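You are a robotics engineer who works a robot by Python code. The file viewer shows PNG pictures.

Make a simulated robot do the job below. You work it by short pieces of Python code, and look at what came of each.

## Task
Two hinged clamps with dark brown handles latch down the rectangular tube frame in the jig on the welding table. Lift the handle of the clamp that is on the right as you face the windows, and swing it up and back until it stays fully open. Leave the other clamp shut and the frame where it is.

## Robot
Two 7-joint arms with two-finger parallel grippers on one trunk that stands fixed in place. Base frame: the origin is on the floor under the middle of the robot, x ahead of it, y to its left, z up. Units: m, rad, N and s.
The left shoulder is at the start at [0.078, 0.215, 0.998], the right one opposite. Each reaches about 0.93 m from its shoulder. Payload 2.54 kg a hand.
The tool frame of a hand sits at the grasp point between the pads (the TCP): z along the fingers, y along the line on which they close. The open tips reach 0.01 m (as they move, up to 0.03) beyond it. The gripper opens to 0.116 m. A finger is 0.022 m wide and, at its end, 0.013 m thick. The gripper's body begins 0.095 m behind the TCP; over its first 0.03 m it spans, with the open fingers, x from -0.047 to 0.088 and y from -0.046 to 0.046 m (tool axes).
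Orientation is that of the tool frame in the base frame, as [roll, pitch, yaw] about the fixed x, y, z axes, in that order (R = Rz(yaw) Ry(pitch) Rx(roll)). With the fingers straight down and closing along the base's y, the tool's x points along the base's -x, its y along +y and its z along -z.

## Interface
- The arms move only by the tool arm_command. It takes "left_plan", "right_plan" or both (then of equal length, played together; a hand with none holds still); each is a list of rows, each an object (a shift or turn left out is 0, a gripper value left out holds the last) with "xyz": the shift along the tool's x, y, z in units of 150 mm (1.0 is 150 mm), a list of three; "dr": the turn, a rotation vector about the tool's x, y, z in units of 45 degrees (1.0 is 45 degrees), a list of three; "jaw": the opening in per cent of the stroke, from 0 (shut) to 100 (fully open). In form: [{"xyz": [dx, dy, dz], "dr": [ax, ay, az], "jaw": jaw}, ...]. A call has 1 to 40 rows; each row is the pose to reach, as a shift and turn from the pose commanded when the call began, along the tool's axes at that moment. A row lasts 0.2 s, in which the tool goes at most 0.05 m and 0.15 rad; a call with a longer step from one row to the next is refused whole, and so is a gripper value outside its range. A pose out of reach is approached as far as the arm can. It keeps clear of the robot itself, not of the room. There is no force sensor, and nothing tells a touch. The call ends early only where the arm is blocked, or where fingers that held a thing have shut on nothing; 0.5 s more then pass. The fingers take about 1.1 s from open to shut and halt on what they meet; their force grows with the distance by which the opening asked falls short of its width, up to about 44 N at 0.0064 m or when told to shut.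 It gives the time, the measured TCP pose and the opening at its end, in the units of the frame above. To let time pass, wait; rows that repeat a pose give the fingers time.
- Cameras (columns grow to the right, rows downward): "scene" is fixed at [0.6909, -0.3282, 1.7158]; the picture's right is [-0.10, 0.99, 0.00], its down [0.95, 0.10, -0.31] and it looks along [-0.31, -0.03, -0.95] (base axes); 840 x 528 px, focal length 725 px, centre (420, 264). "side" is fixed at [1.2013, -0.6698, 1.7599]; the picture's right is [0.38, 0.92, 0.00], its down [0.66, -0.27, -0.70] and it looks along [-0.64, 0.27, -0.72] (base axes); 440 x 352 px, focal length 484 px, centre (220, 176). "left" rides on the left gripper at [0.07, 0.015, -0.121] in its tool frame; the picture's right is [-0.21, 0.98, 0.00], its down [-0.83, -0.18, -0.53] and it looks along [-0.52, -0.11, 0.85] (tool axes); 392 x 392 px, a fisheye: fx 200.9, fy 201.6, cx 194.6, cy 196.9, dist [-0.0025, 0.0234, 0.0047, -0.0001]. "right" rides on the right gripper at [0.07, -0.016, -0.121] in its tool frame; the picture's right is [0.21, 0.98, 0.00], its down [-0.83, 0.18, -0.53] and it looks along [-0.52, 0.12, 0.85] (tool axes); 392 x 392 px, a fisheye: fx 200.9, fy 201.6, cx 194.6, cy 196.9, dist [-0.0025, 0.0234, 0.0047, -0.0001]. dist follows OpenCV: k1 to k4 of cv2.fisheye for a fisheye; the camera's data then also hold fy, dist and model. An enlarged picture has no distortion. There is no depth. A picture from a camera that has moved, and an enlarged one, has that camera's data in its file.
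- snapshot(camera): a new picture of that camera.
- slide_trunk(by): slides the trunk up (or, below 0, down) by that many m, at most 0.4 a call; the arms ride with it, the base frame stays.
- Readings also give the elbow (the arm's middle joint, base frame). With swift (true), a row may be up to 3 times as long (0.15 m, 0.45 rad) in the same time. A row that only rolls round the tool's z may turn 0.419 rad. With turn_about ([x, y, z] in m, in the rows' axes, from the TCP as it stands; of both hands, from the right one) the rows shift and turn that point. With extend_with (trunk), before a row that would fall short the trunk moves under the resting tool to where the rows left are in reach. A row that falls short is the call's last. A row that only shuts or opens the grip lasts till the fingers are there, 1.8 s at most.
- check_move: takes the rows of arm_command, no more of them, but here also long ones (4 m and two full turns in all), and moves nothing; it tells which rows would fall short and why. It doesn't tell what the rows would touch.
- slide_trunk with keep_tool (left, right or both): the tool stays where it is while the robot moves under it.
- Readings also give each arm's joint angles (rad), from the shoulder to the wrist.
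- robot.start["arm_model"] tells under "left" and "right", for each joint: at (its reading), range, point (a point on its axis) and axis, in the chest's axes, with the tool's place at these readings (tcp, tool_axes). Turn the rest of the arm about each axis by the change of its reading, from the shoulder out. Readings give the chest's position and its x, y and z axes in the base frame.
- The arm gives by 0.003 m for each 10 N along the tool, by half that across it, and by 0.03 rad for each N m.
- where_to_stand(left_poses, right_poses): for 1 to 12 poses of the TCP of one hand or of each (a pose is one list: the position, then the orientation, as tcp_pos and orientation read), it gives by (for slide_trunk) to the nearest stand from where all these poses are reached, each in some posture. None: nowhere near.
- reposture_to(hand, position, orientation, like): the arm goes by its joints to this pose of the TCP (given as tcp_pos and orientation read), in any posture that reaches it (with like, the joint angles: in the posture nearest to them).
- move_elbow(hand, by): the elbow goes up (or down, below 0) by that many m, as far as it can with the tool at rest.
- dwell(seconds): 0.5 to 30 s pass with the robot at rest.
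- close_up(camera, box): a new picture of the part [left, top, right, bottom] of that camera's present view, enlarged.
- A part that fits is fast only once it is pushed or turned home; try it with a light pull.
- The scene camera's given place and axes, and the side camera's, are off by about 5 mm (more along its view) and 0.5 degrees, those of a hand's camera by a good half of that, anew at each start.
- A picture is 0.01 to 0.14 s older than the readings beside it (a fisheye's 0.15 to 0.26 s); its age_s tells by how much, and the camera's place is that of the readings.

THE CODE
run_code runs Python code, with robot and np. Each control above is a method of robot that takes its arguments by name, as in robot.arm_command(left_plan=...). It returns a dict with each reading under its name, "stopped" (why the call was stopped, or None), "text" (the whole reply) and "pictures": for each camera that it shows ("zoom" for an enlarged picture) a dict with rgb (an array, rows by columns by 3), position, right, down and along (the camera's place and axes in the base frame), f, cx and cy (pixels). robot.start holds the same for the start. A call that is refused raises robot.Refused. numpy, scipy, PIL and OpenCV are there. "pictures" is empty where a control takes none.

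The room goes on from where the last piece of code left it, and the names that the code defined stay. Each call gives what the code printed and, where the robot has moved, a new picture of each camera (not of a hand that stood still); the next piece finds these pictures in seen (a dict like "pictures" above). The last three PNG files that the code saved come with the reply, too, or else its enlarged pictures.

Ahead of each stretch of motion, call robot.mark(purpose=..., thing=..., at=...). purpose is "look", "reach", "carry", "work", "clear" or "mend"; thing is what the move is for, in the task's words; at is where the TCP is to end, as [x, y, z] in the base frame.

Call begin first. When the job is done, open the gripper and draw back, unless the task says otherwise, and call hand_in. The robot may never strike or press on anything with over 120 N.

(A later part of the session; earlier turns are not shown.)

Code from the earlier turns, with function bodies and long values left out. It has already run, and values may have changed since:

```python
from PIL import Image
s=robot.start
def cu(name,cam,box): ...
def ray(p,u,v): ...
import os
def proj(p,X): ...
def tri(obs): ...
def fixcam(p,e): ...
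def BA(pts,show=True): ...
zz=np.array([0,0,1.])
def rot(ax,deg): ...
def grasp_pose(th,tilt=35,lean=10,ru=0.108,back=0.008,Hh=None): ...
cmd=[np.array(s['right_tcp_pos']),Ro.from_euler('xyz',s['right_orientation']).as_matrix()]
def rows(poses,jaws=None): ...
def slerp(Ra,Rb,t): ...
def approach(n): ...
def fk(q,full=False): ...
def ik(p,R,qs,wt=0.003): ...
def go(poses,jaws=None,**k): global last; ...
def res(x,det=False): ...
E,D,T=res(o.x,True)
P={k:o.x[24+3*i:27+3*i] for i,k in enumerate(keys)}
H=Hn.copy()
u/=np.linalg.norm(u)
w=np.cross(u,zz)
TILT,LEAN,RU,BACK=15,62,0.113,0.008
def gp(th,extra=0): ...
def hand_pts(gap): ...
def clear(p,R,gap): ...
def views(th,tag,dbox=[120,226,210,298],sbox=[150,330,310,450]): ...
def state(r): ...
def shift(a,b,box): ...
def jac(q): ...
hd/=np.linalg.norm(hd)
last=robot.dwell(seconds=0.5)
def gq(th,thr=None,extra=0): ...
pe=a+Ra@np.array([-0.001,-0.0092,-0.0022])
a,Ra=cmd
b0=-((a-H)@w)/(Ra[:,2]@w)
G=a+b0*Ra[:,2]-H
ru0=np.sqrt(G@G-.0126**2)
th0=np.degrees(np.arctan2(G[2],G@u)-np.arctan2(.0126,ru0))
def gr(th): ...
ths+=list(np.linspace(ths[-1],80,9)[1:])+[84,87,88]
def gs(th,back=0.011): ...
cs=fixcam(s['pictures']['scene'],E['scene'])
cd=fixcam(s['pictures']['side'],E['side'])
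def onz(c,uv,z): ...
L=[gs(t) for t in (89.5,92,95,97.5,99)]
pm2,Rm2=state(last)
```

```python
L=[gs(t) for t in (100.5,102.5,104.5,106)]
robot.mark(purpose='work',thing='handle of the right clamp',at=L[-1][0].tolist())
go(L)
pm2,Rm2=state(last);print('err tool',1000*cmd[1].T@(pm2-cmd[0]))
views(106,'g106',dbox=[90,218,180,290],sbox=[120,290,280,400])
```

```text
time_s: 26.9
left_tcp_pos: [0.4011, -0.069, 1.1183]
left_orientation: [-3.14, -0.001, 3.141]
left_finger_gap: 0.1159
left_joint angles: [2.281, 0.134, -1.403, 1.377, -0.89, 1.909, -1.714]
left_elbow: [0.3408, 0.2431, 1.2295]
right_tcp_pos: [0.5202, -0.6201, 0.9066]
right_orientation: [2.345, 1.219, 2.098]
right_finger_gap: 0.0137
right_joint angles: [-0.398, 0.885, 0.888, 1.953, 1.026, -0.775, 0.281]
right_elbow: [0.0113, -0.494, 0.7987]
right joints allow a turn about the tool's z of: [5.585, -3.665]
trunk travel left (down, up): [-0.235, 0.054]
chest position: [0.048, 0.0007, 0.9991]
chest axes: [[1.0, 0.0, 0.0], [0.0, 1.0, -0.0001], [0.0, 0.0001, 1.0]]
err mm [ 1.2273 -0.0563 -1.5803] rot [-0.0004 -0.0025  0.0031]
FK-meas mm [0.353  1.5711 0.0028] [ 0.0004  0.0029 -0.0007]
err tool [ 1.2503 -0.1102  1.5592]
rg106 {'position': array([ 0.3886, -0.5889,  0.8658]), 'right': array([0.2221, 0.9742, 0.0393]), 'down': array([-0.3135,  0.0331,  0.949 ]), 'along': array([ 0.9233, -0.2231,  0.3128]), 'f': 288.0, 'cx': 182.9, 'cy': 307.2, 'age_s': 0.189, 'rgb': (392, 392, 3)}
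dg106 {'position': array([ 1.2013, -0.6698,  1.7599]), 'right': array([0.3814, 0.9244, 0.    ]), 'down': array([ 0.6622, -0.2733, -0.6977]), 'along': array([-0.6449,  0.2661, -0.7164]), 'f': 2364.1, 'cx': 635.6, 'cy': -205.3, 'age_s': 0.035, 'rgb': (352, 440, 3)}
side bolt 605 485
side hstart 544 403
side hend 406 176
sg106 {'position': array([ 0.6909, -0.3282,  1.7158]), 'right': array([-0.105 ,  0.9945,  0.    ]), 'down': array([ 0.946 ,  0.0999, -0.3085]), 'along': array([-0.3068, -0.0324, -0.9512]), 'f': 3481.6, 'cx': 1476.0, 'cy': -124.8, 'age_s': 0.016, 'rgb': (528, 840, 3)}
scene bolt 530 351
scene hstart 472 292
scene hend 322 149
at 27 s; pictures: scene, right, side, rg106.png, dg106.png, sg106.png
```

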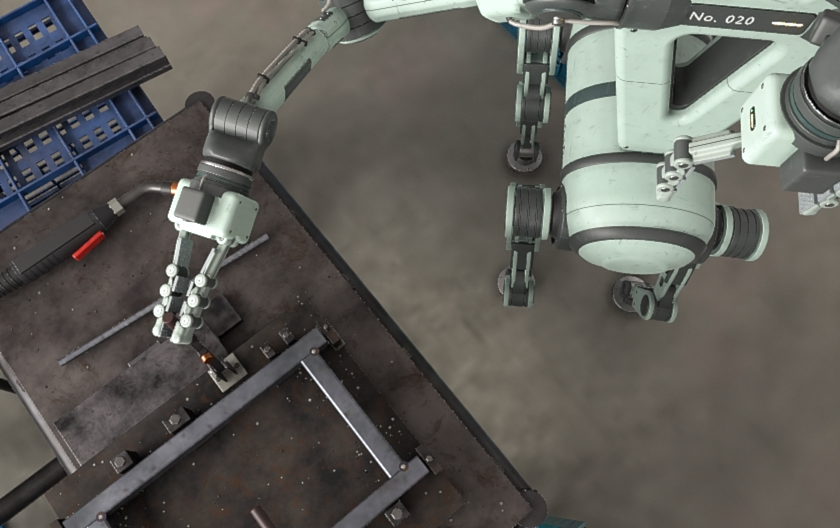

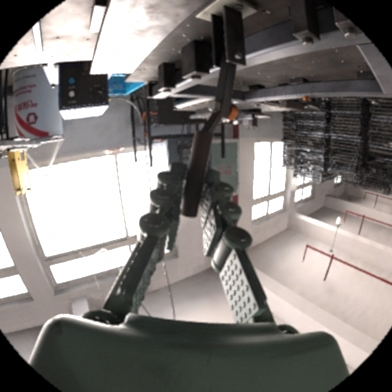

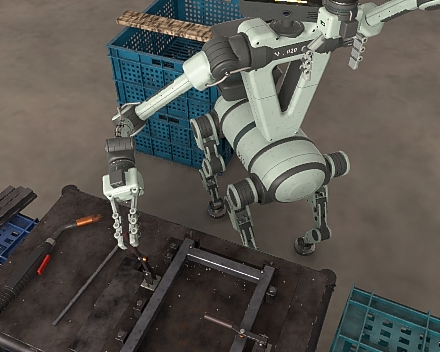

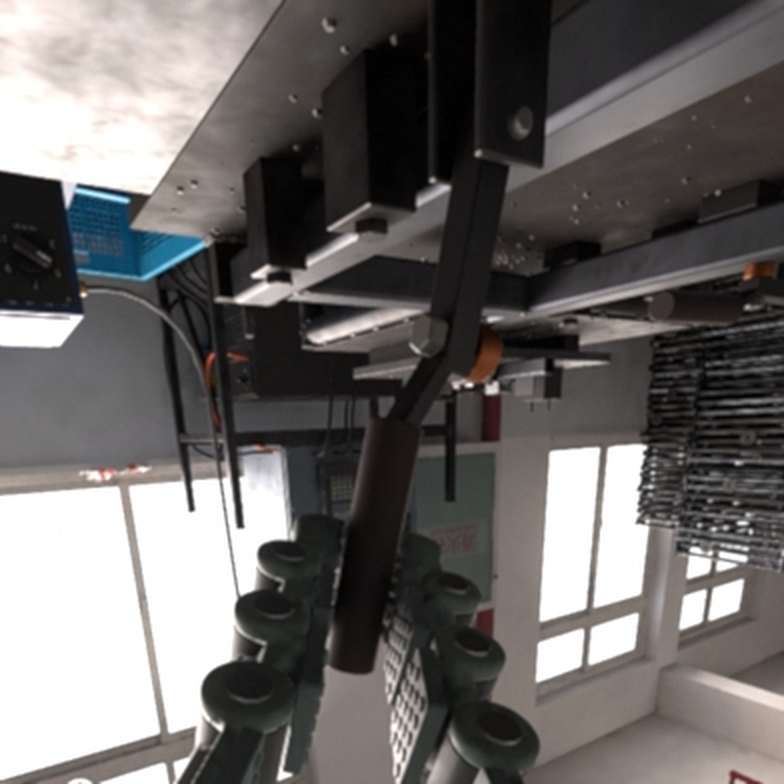

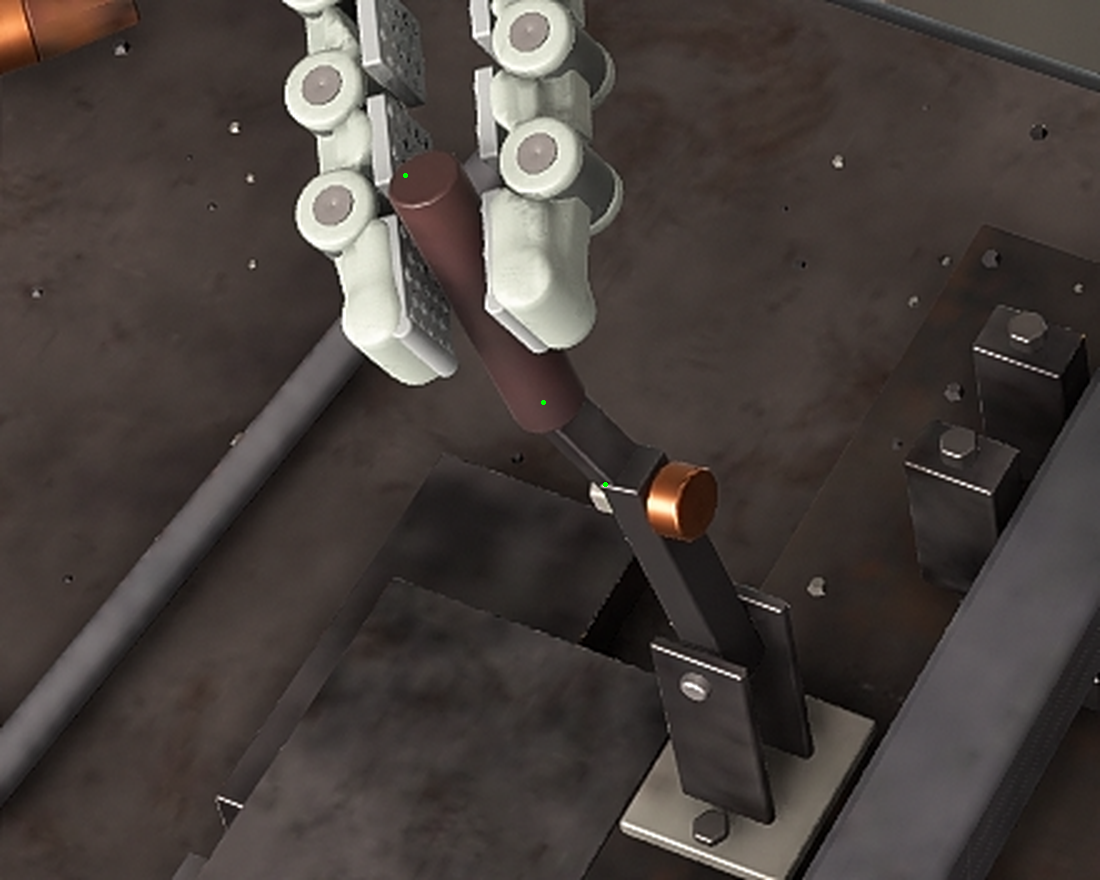

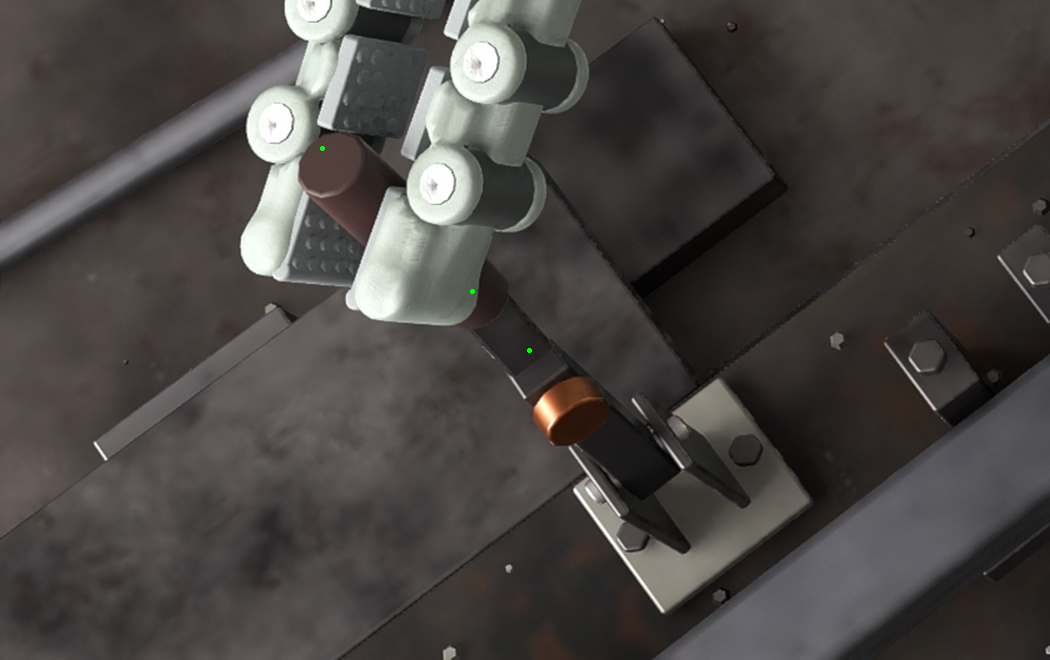

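```python
L=[gs(t) for t in (107.5,110,112.5,114,115)]
robot.mark(purpose='work',thing='handle of the right clamp',at=L[-1][0].tolist())
go(L)
pm2,Rm2=state(last);print('err tool',1000*cmd[1].T@(pm2-cmd[0]))
views(115,'g115',dbox=[90,218,180,290],sbox=[120,290,280,400])
```

```text
time_s: 28.2
left_tcp_pos: [0.4024, -0.0651, 1.1203]
left_orientation: [-3.138, -0.001, 3.141]
left_finger_gap: 0.1159
left_joint angles: [2.281, 0.134, -1.403, 1.377, -0.89, 1.909, -1.714]
left_elbow: [0.3408, 0.2431, 1.2295]
right_tcp_pos: [0.5145, -0.62, 0.905]
right_orientation: [2.083, 1.134, 1.897]
right_finger_gap: 0.0161
right_joint angles: [-0.415, 0.855, 0.923, 1.911, 1.211, -0.733, 0.211]
right_elbow: [0.0026, -0.4891, 0.7949]
right joints allow a turn about the tool's z of: [5.411, -3.491]
trunk travel left (down, up): [-0.235, 0.054]
chest position: [0.0486, 0.002, 0.9986]
chest axes: [[1.0, 0.0001, -0.0005], [-0.0001, 1.0, -0.0026], [0.0005, 0.0026, 1.0]]
err mm [ 6.6224 11.5341  5.0199] rot [-0.0204 -0.001  -0.0096]
FK-meas mm [-0.0235 -0.4858 -0.5209] [-0.0008  0.0005  0.0007]
err tool [-0.6958 13.771   3.4592]
rg115 {'position': array([ 0.383 , -0.5889,  0.8596]), 'right': array([0.1759, 0.9701, 0.1673]), 'down': array([-0.3668, -0.0931,  0.9256]), 'along': array([ 0.9136, -0.2242,  0.3394]), 'f': 288.0, 'cx': 182.9, 'cy': 307.2, 'age_s': 0.183, 'rgb': (392, 392, 3)}
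dg115 {'position': array([ 1.2013, -0.6698,  1.7599]), 'right': array([0.3814, 0.9244, 0.    ]), 'down': array([ 0.6622, -0.2733, -0.6977]), 'along': array([-0.6449,  0.2661, -0.7164]), 'f': 2364.1, 'cx': 635.6, 'cy': -205.3, 'age_s': 0.029, 'rgb': (352, 440, 3)}
side bolt 579 485
side hstart 504 404
side hend 325 175
sg115 {'position': array([ 0.6909, -0.3282,  1.7158]), 'right': array([-0.105 ,  0.9945,  0.    ]), 'down': array([ 0.946 ,  0.0999, -0.3085]), 'along': array([-0.3068, -0.0324, -0.9512]), 'f': 3481.6, 'cx': 1476.0, 'cy': -124.8, 'age_s': 0.044, 'rgb': (528, 840, 3)}
scene bolt 518 331
scene hstart 455 262
scene hend 285 88
at 28 s; pictures: scene, right, side, rg115.png, dg115.png, sg115.png
```

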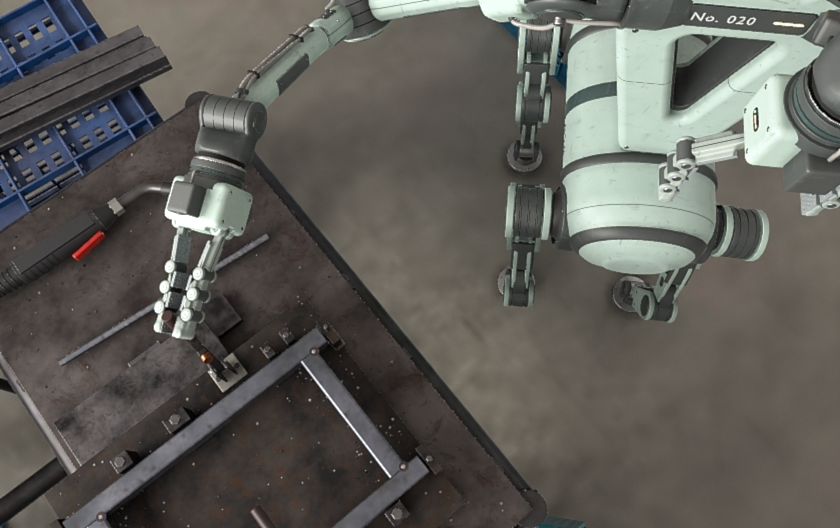

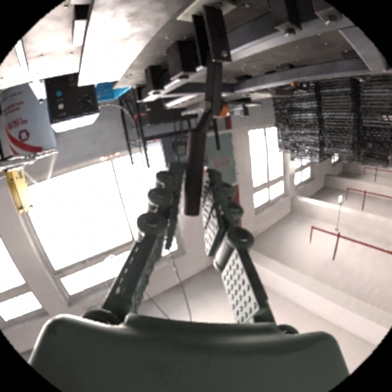

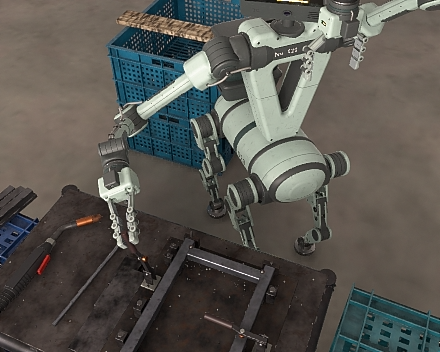

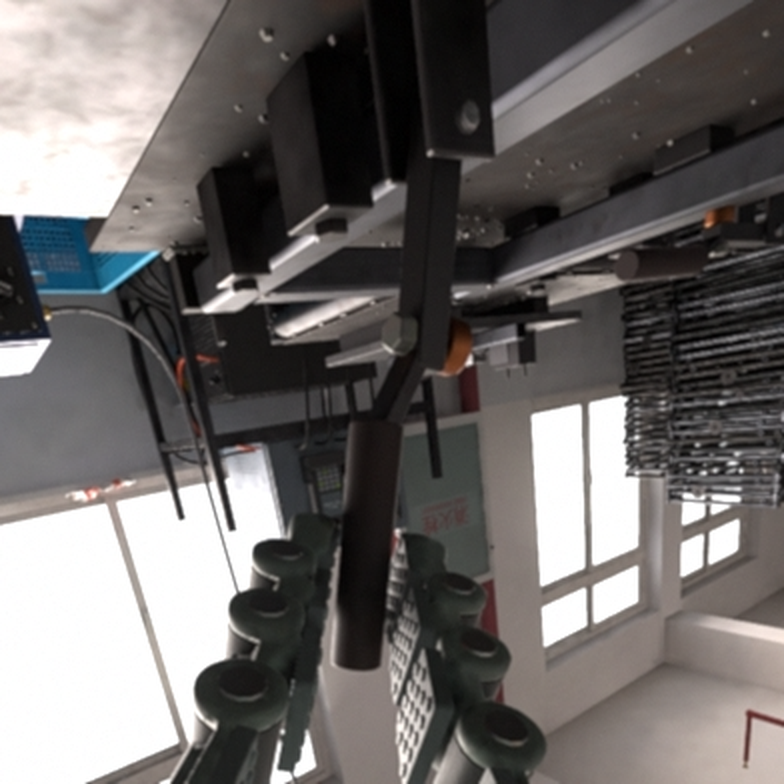

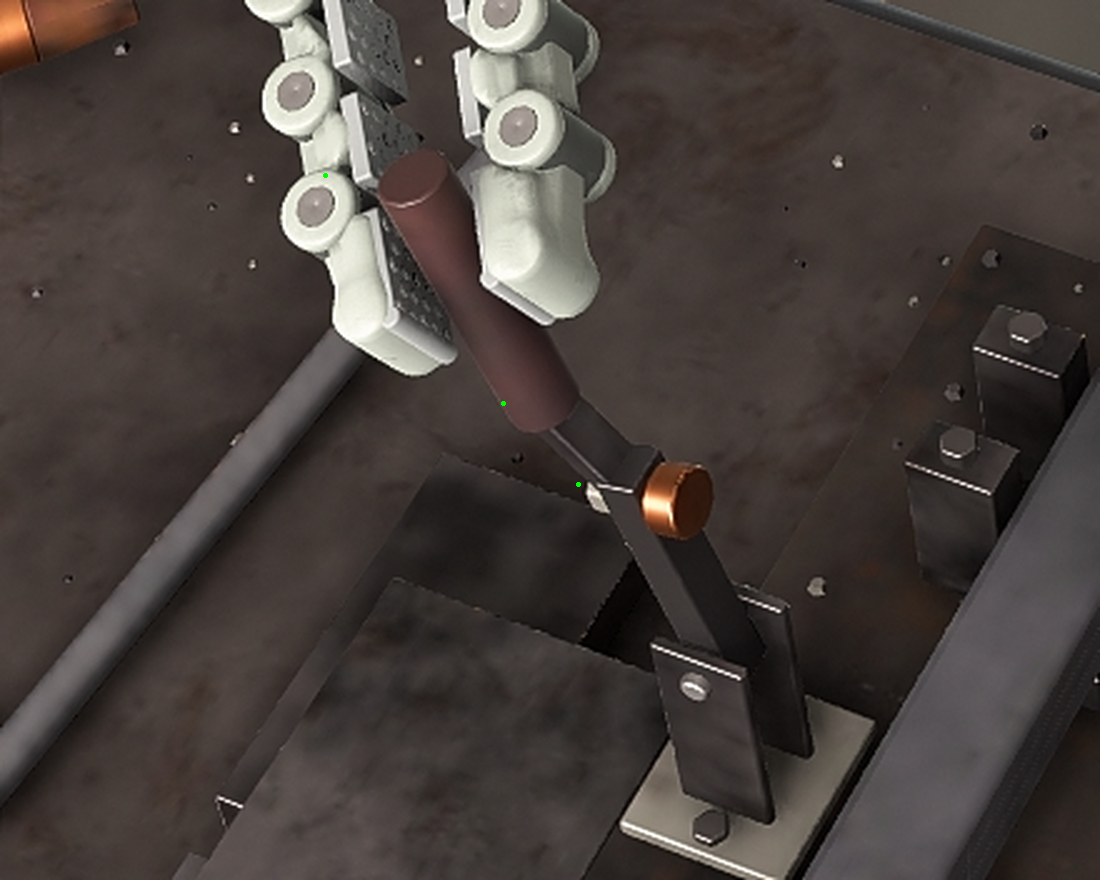

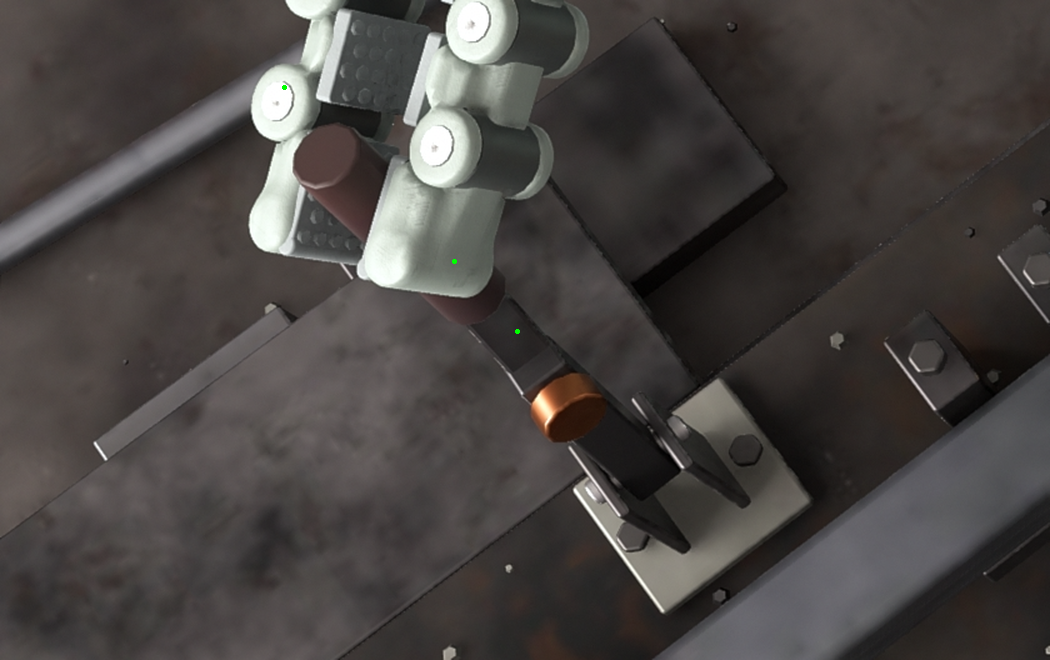

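```python
a,Ra=cmd
d=a-0.075*Ra[:,2]+0.10*zz+0.03*u;b=a-0.075*Ra[:,2]+0.008*Ra[:,1]
L=[(a,Ra)];Jw=[60];n=8
for i in range(1,n+1):
    t=i/n;t=t*t*(3-2*t)
    L.append(((1-t)**2*a+2*t*(1-t)*b+t*t*d,Ra));Jw.append(min(100,60+8*i))
hp=np.array([H+rot(w,105)@(r*u+0.0126*zz) for r in np.linspace(.05,.13,17)])
for (p,R) in L:
    F,B=hand_pts(.069);X=np.vstack([F,B])@R.T+p
    print(round(np.linalg.norm(X[:,None]-hp[None],axis=2).min()-.007,3),end=' ')
r=robot.check_move(right_plan=rows(L,Jw));print(r['text'])
assert 'every row' in r['text']
robot.mark(purpose='clear',thing='handle of the right clamp',at=d.tolist())
go(L,Jw)
views(105,'end',dbox=[90,218,180,290],sbox=[120,290,280,400])
p=cu('oth2','side',[195,290,285,352])
print('other clamp shift px',shift('oth','oth2',(40,150,260,290)),'frame',shift('oth','oth2',(230,20,380,200)))
p=cu('all','side',[0,180,340,352]);Image.fromarray(p['rgb']).resize((1100,880),Image.LANCZOS).save('all.png')
os.remove('oth2.png')
```

```text
0.009 0.01 0.014 0.029 0.049 0.054 0.061 0.071 0.075 every row is in reach
time_s: 31.2
left_tcp_pos: [0.4014, -0.069, 1.1196]
left_orientation: [-3.14, -0.001, 3.141]
left_finger_gap: 0.1159
left_joint angles: [2.281, 0.134, -1.401, 1.375, -0.89, 1.911, -1.714]
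left_elbow: [0.3411, 0.2431, 1.2288]
right_tcp_pos: [0.4567, -0.5967, 1.0159]
right_orientation: [2.095, 1.119, 1.886]
right_finger_gap: 0.1156
right_joint angles: [-0.475, 0.942, 1.244, 2.082, 1.248, -1.026, 0.424]
right_elbow: [-0.0009, -0.5092, 0.8289]
right joints allow a turn about the tool's z of: [3.316, -3.491]
trunk travel left (down, up): [-0.235, 0.054]
chest position: [0.0487, -0.0011, 0.9989]
chest axes: [[1.0, 0.0, 0.0], [0.0, 1.0, 0.0], [0.0, 0.0, 1.0]]
err mm [-0.0976  1.6334 -0.2669] rot [0.0016 0.0023 0.0057]
rend {'position': array([ 0.3271, -0.5625,  0.9725]), 'right': array([0.1975, 0.9642, 0.1764]), 'down': array([-0.3597, -0.0962,  0.9282]), 'along': array([ 0.912 , -0.2468,  0.3279]), 'f': 288.0, 'cx': 182.9, 'cy': 307.2, 'age_s': 0.185, 'rgb': (392, 392, 3)}
dend {'position': array([ 1.2013, -0.6698,  1.7599]), 'right': array([0.3814, 0.9244, 0.    ]), 'down': array([ 0.6622, -0.2733, -0.6977]), 'along': array([-0.6449,  0.2661, -0.7164]), 'f': 2364.1, 'cx': 635.6, 'cy': -205.3, 'age_s': 0.031, 'rgb': (352, 440, 3)}
side bolt 609 485
side hstart 548 403
side hend 415 176
send {'position': array([ 0.6909, -0.3282,  1.7158]), 'right': array([-0.105 ,  0.9945,  0.    ]), 'down': array([ 0.946 ,  0.0999, -0.3085]), 'along': array([-0.3068, -0.0324, -0.9512]), 'f': 3481.6, 'cx': 1476.0, 'cy': -124.8, 'age_s': 0.045, 'rgb': (528, 840, 3)}
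scene bolt 531 353
scene hstart 475 295
scene hend 327 156
oth2 {'position': array([ 1.2013, -0.6698,  1.7599]), 'right': array([0.3814, 0.9244, 0.    ]), 'down': array([ 0.6622, -0.2733, -0.6977]), 'along': array([-0.6449,  0.2661, -0.7164]), 'f': 2364.1, 'cx': 122.2, 'cy': -508.4, 'age_s': 0.031, 'rgb': (352, 440, 3)}
other clamp shift px [-0.0075 -0.0215] frame [-0.023 -0.047]
all {'position': array([ 1.2013, -0.6698,  1.7599]), 'right': array([0.3814, 0.9244, 0.    ]), 'down': array([ 0.6622, -0.2733, -0.6977]), 'along': array([-0.6449,  0.2661, -0.7164]), 'f': 625.8, 'cx': 284.7, 'cy': 124.2, 'age_s': 0.031, 'rgb': (352, 440, 3)}
at 31 s; pictures: scene, right, side, dend.png, send.png, all.png
```

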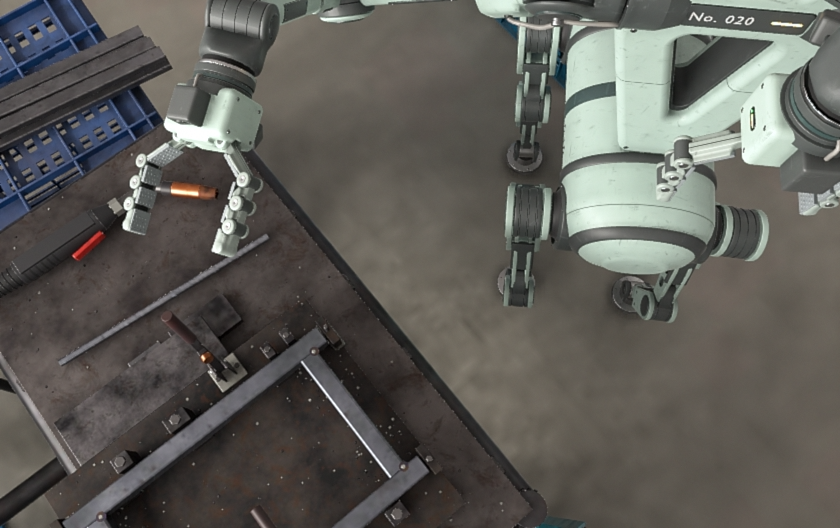

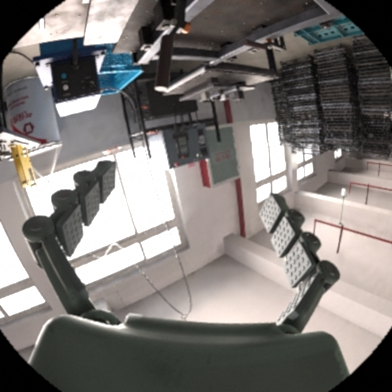

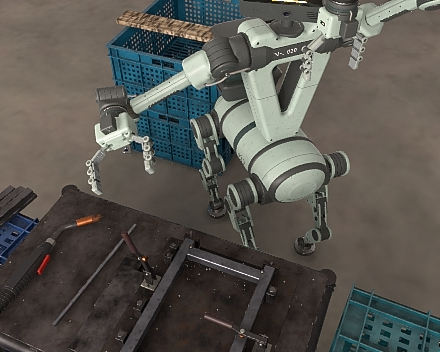

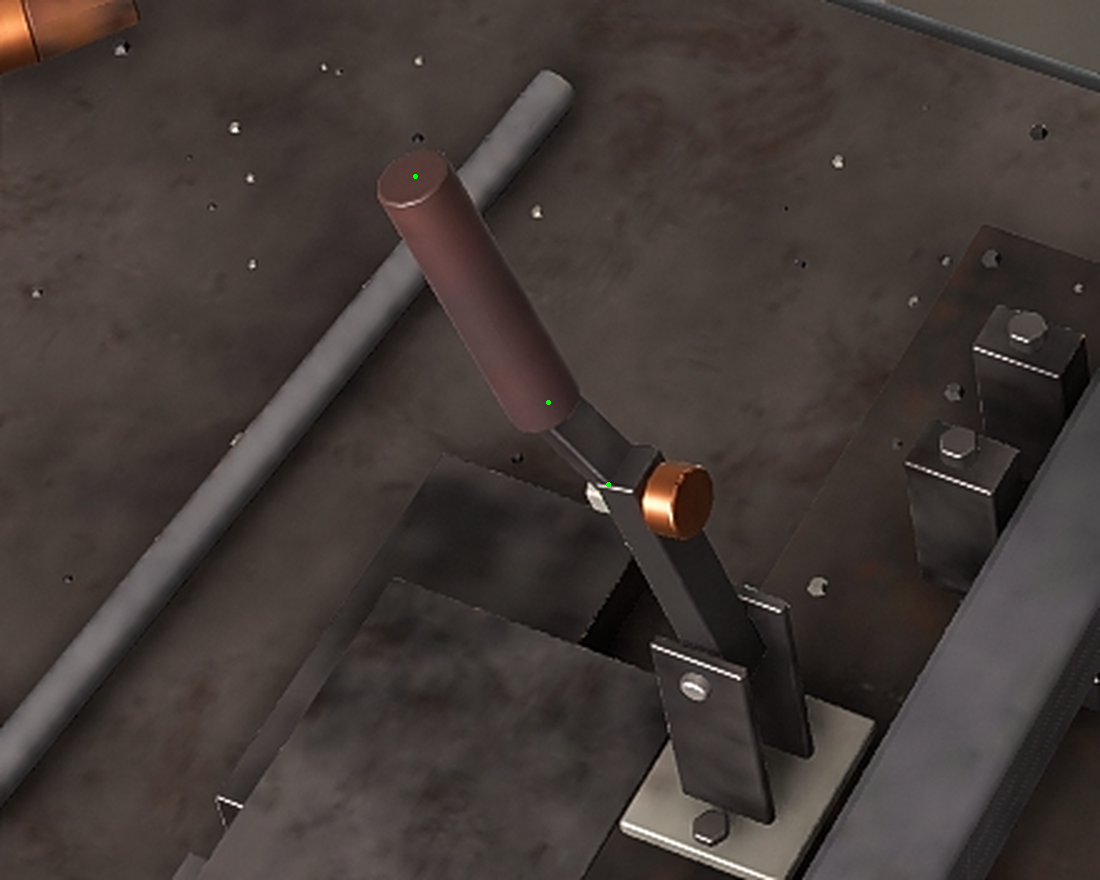

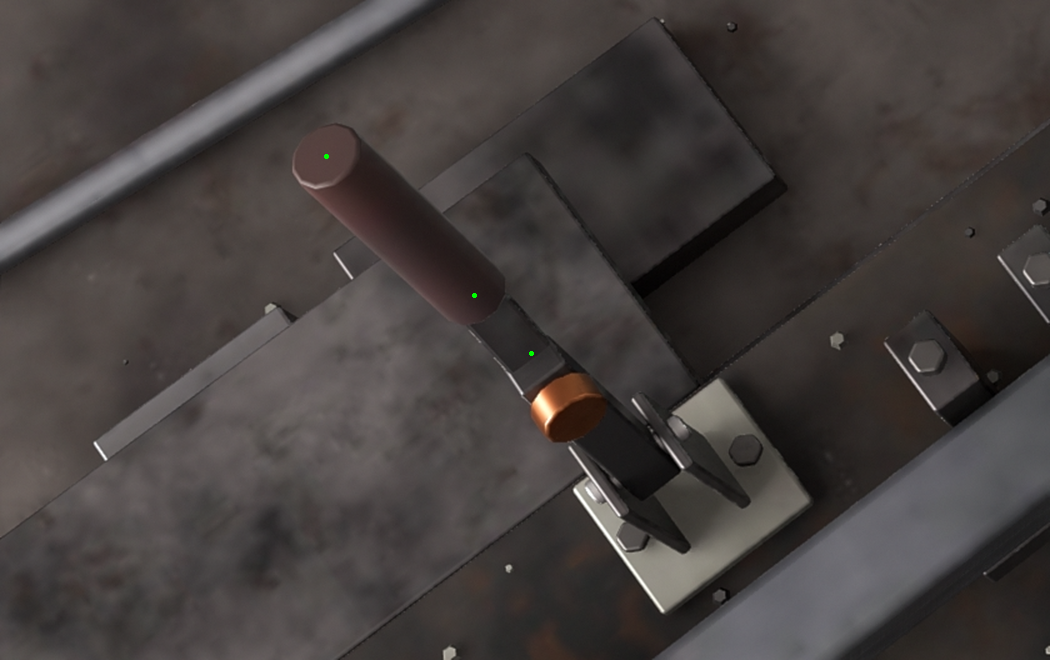

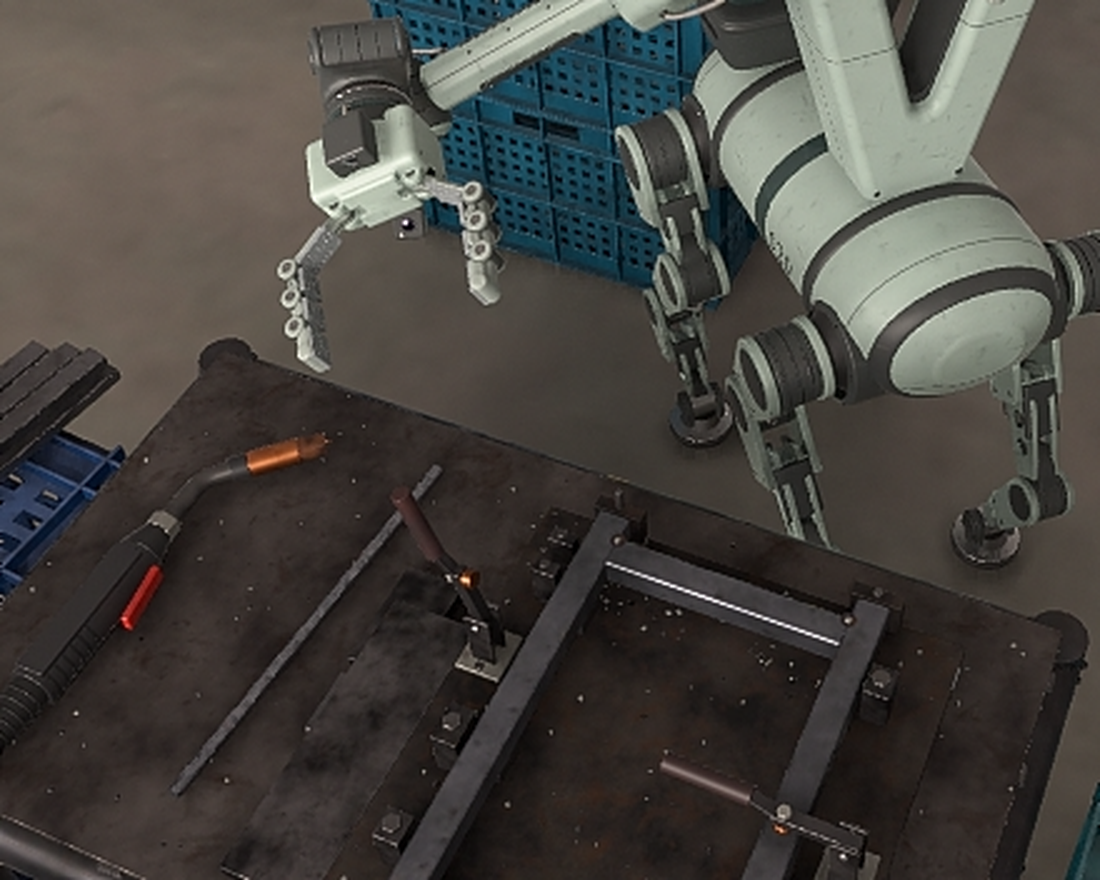

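Request:
hand_in()

```text
Handed in.
```

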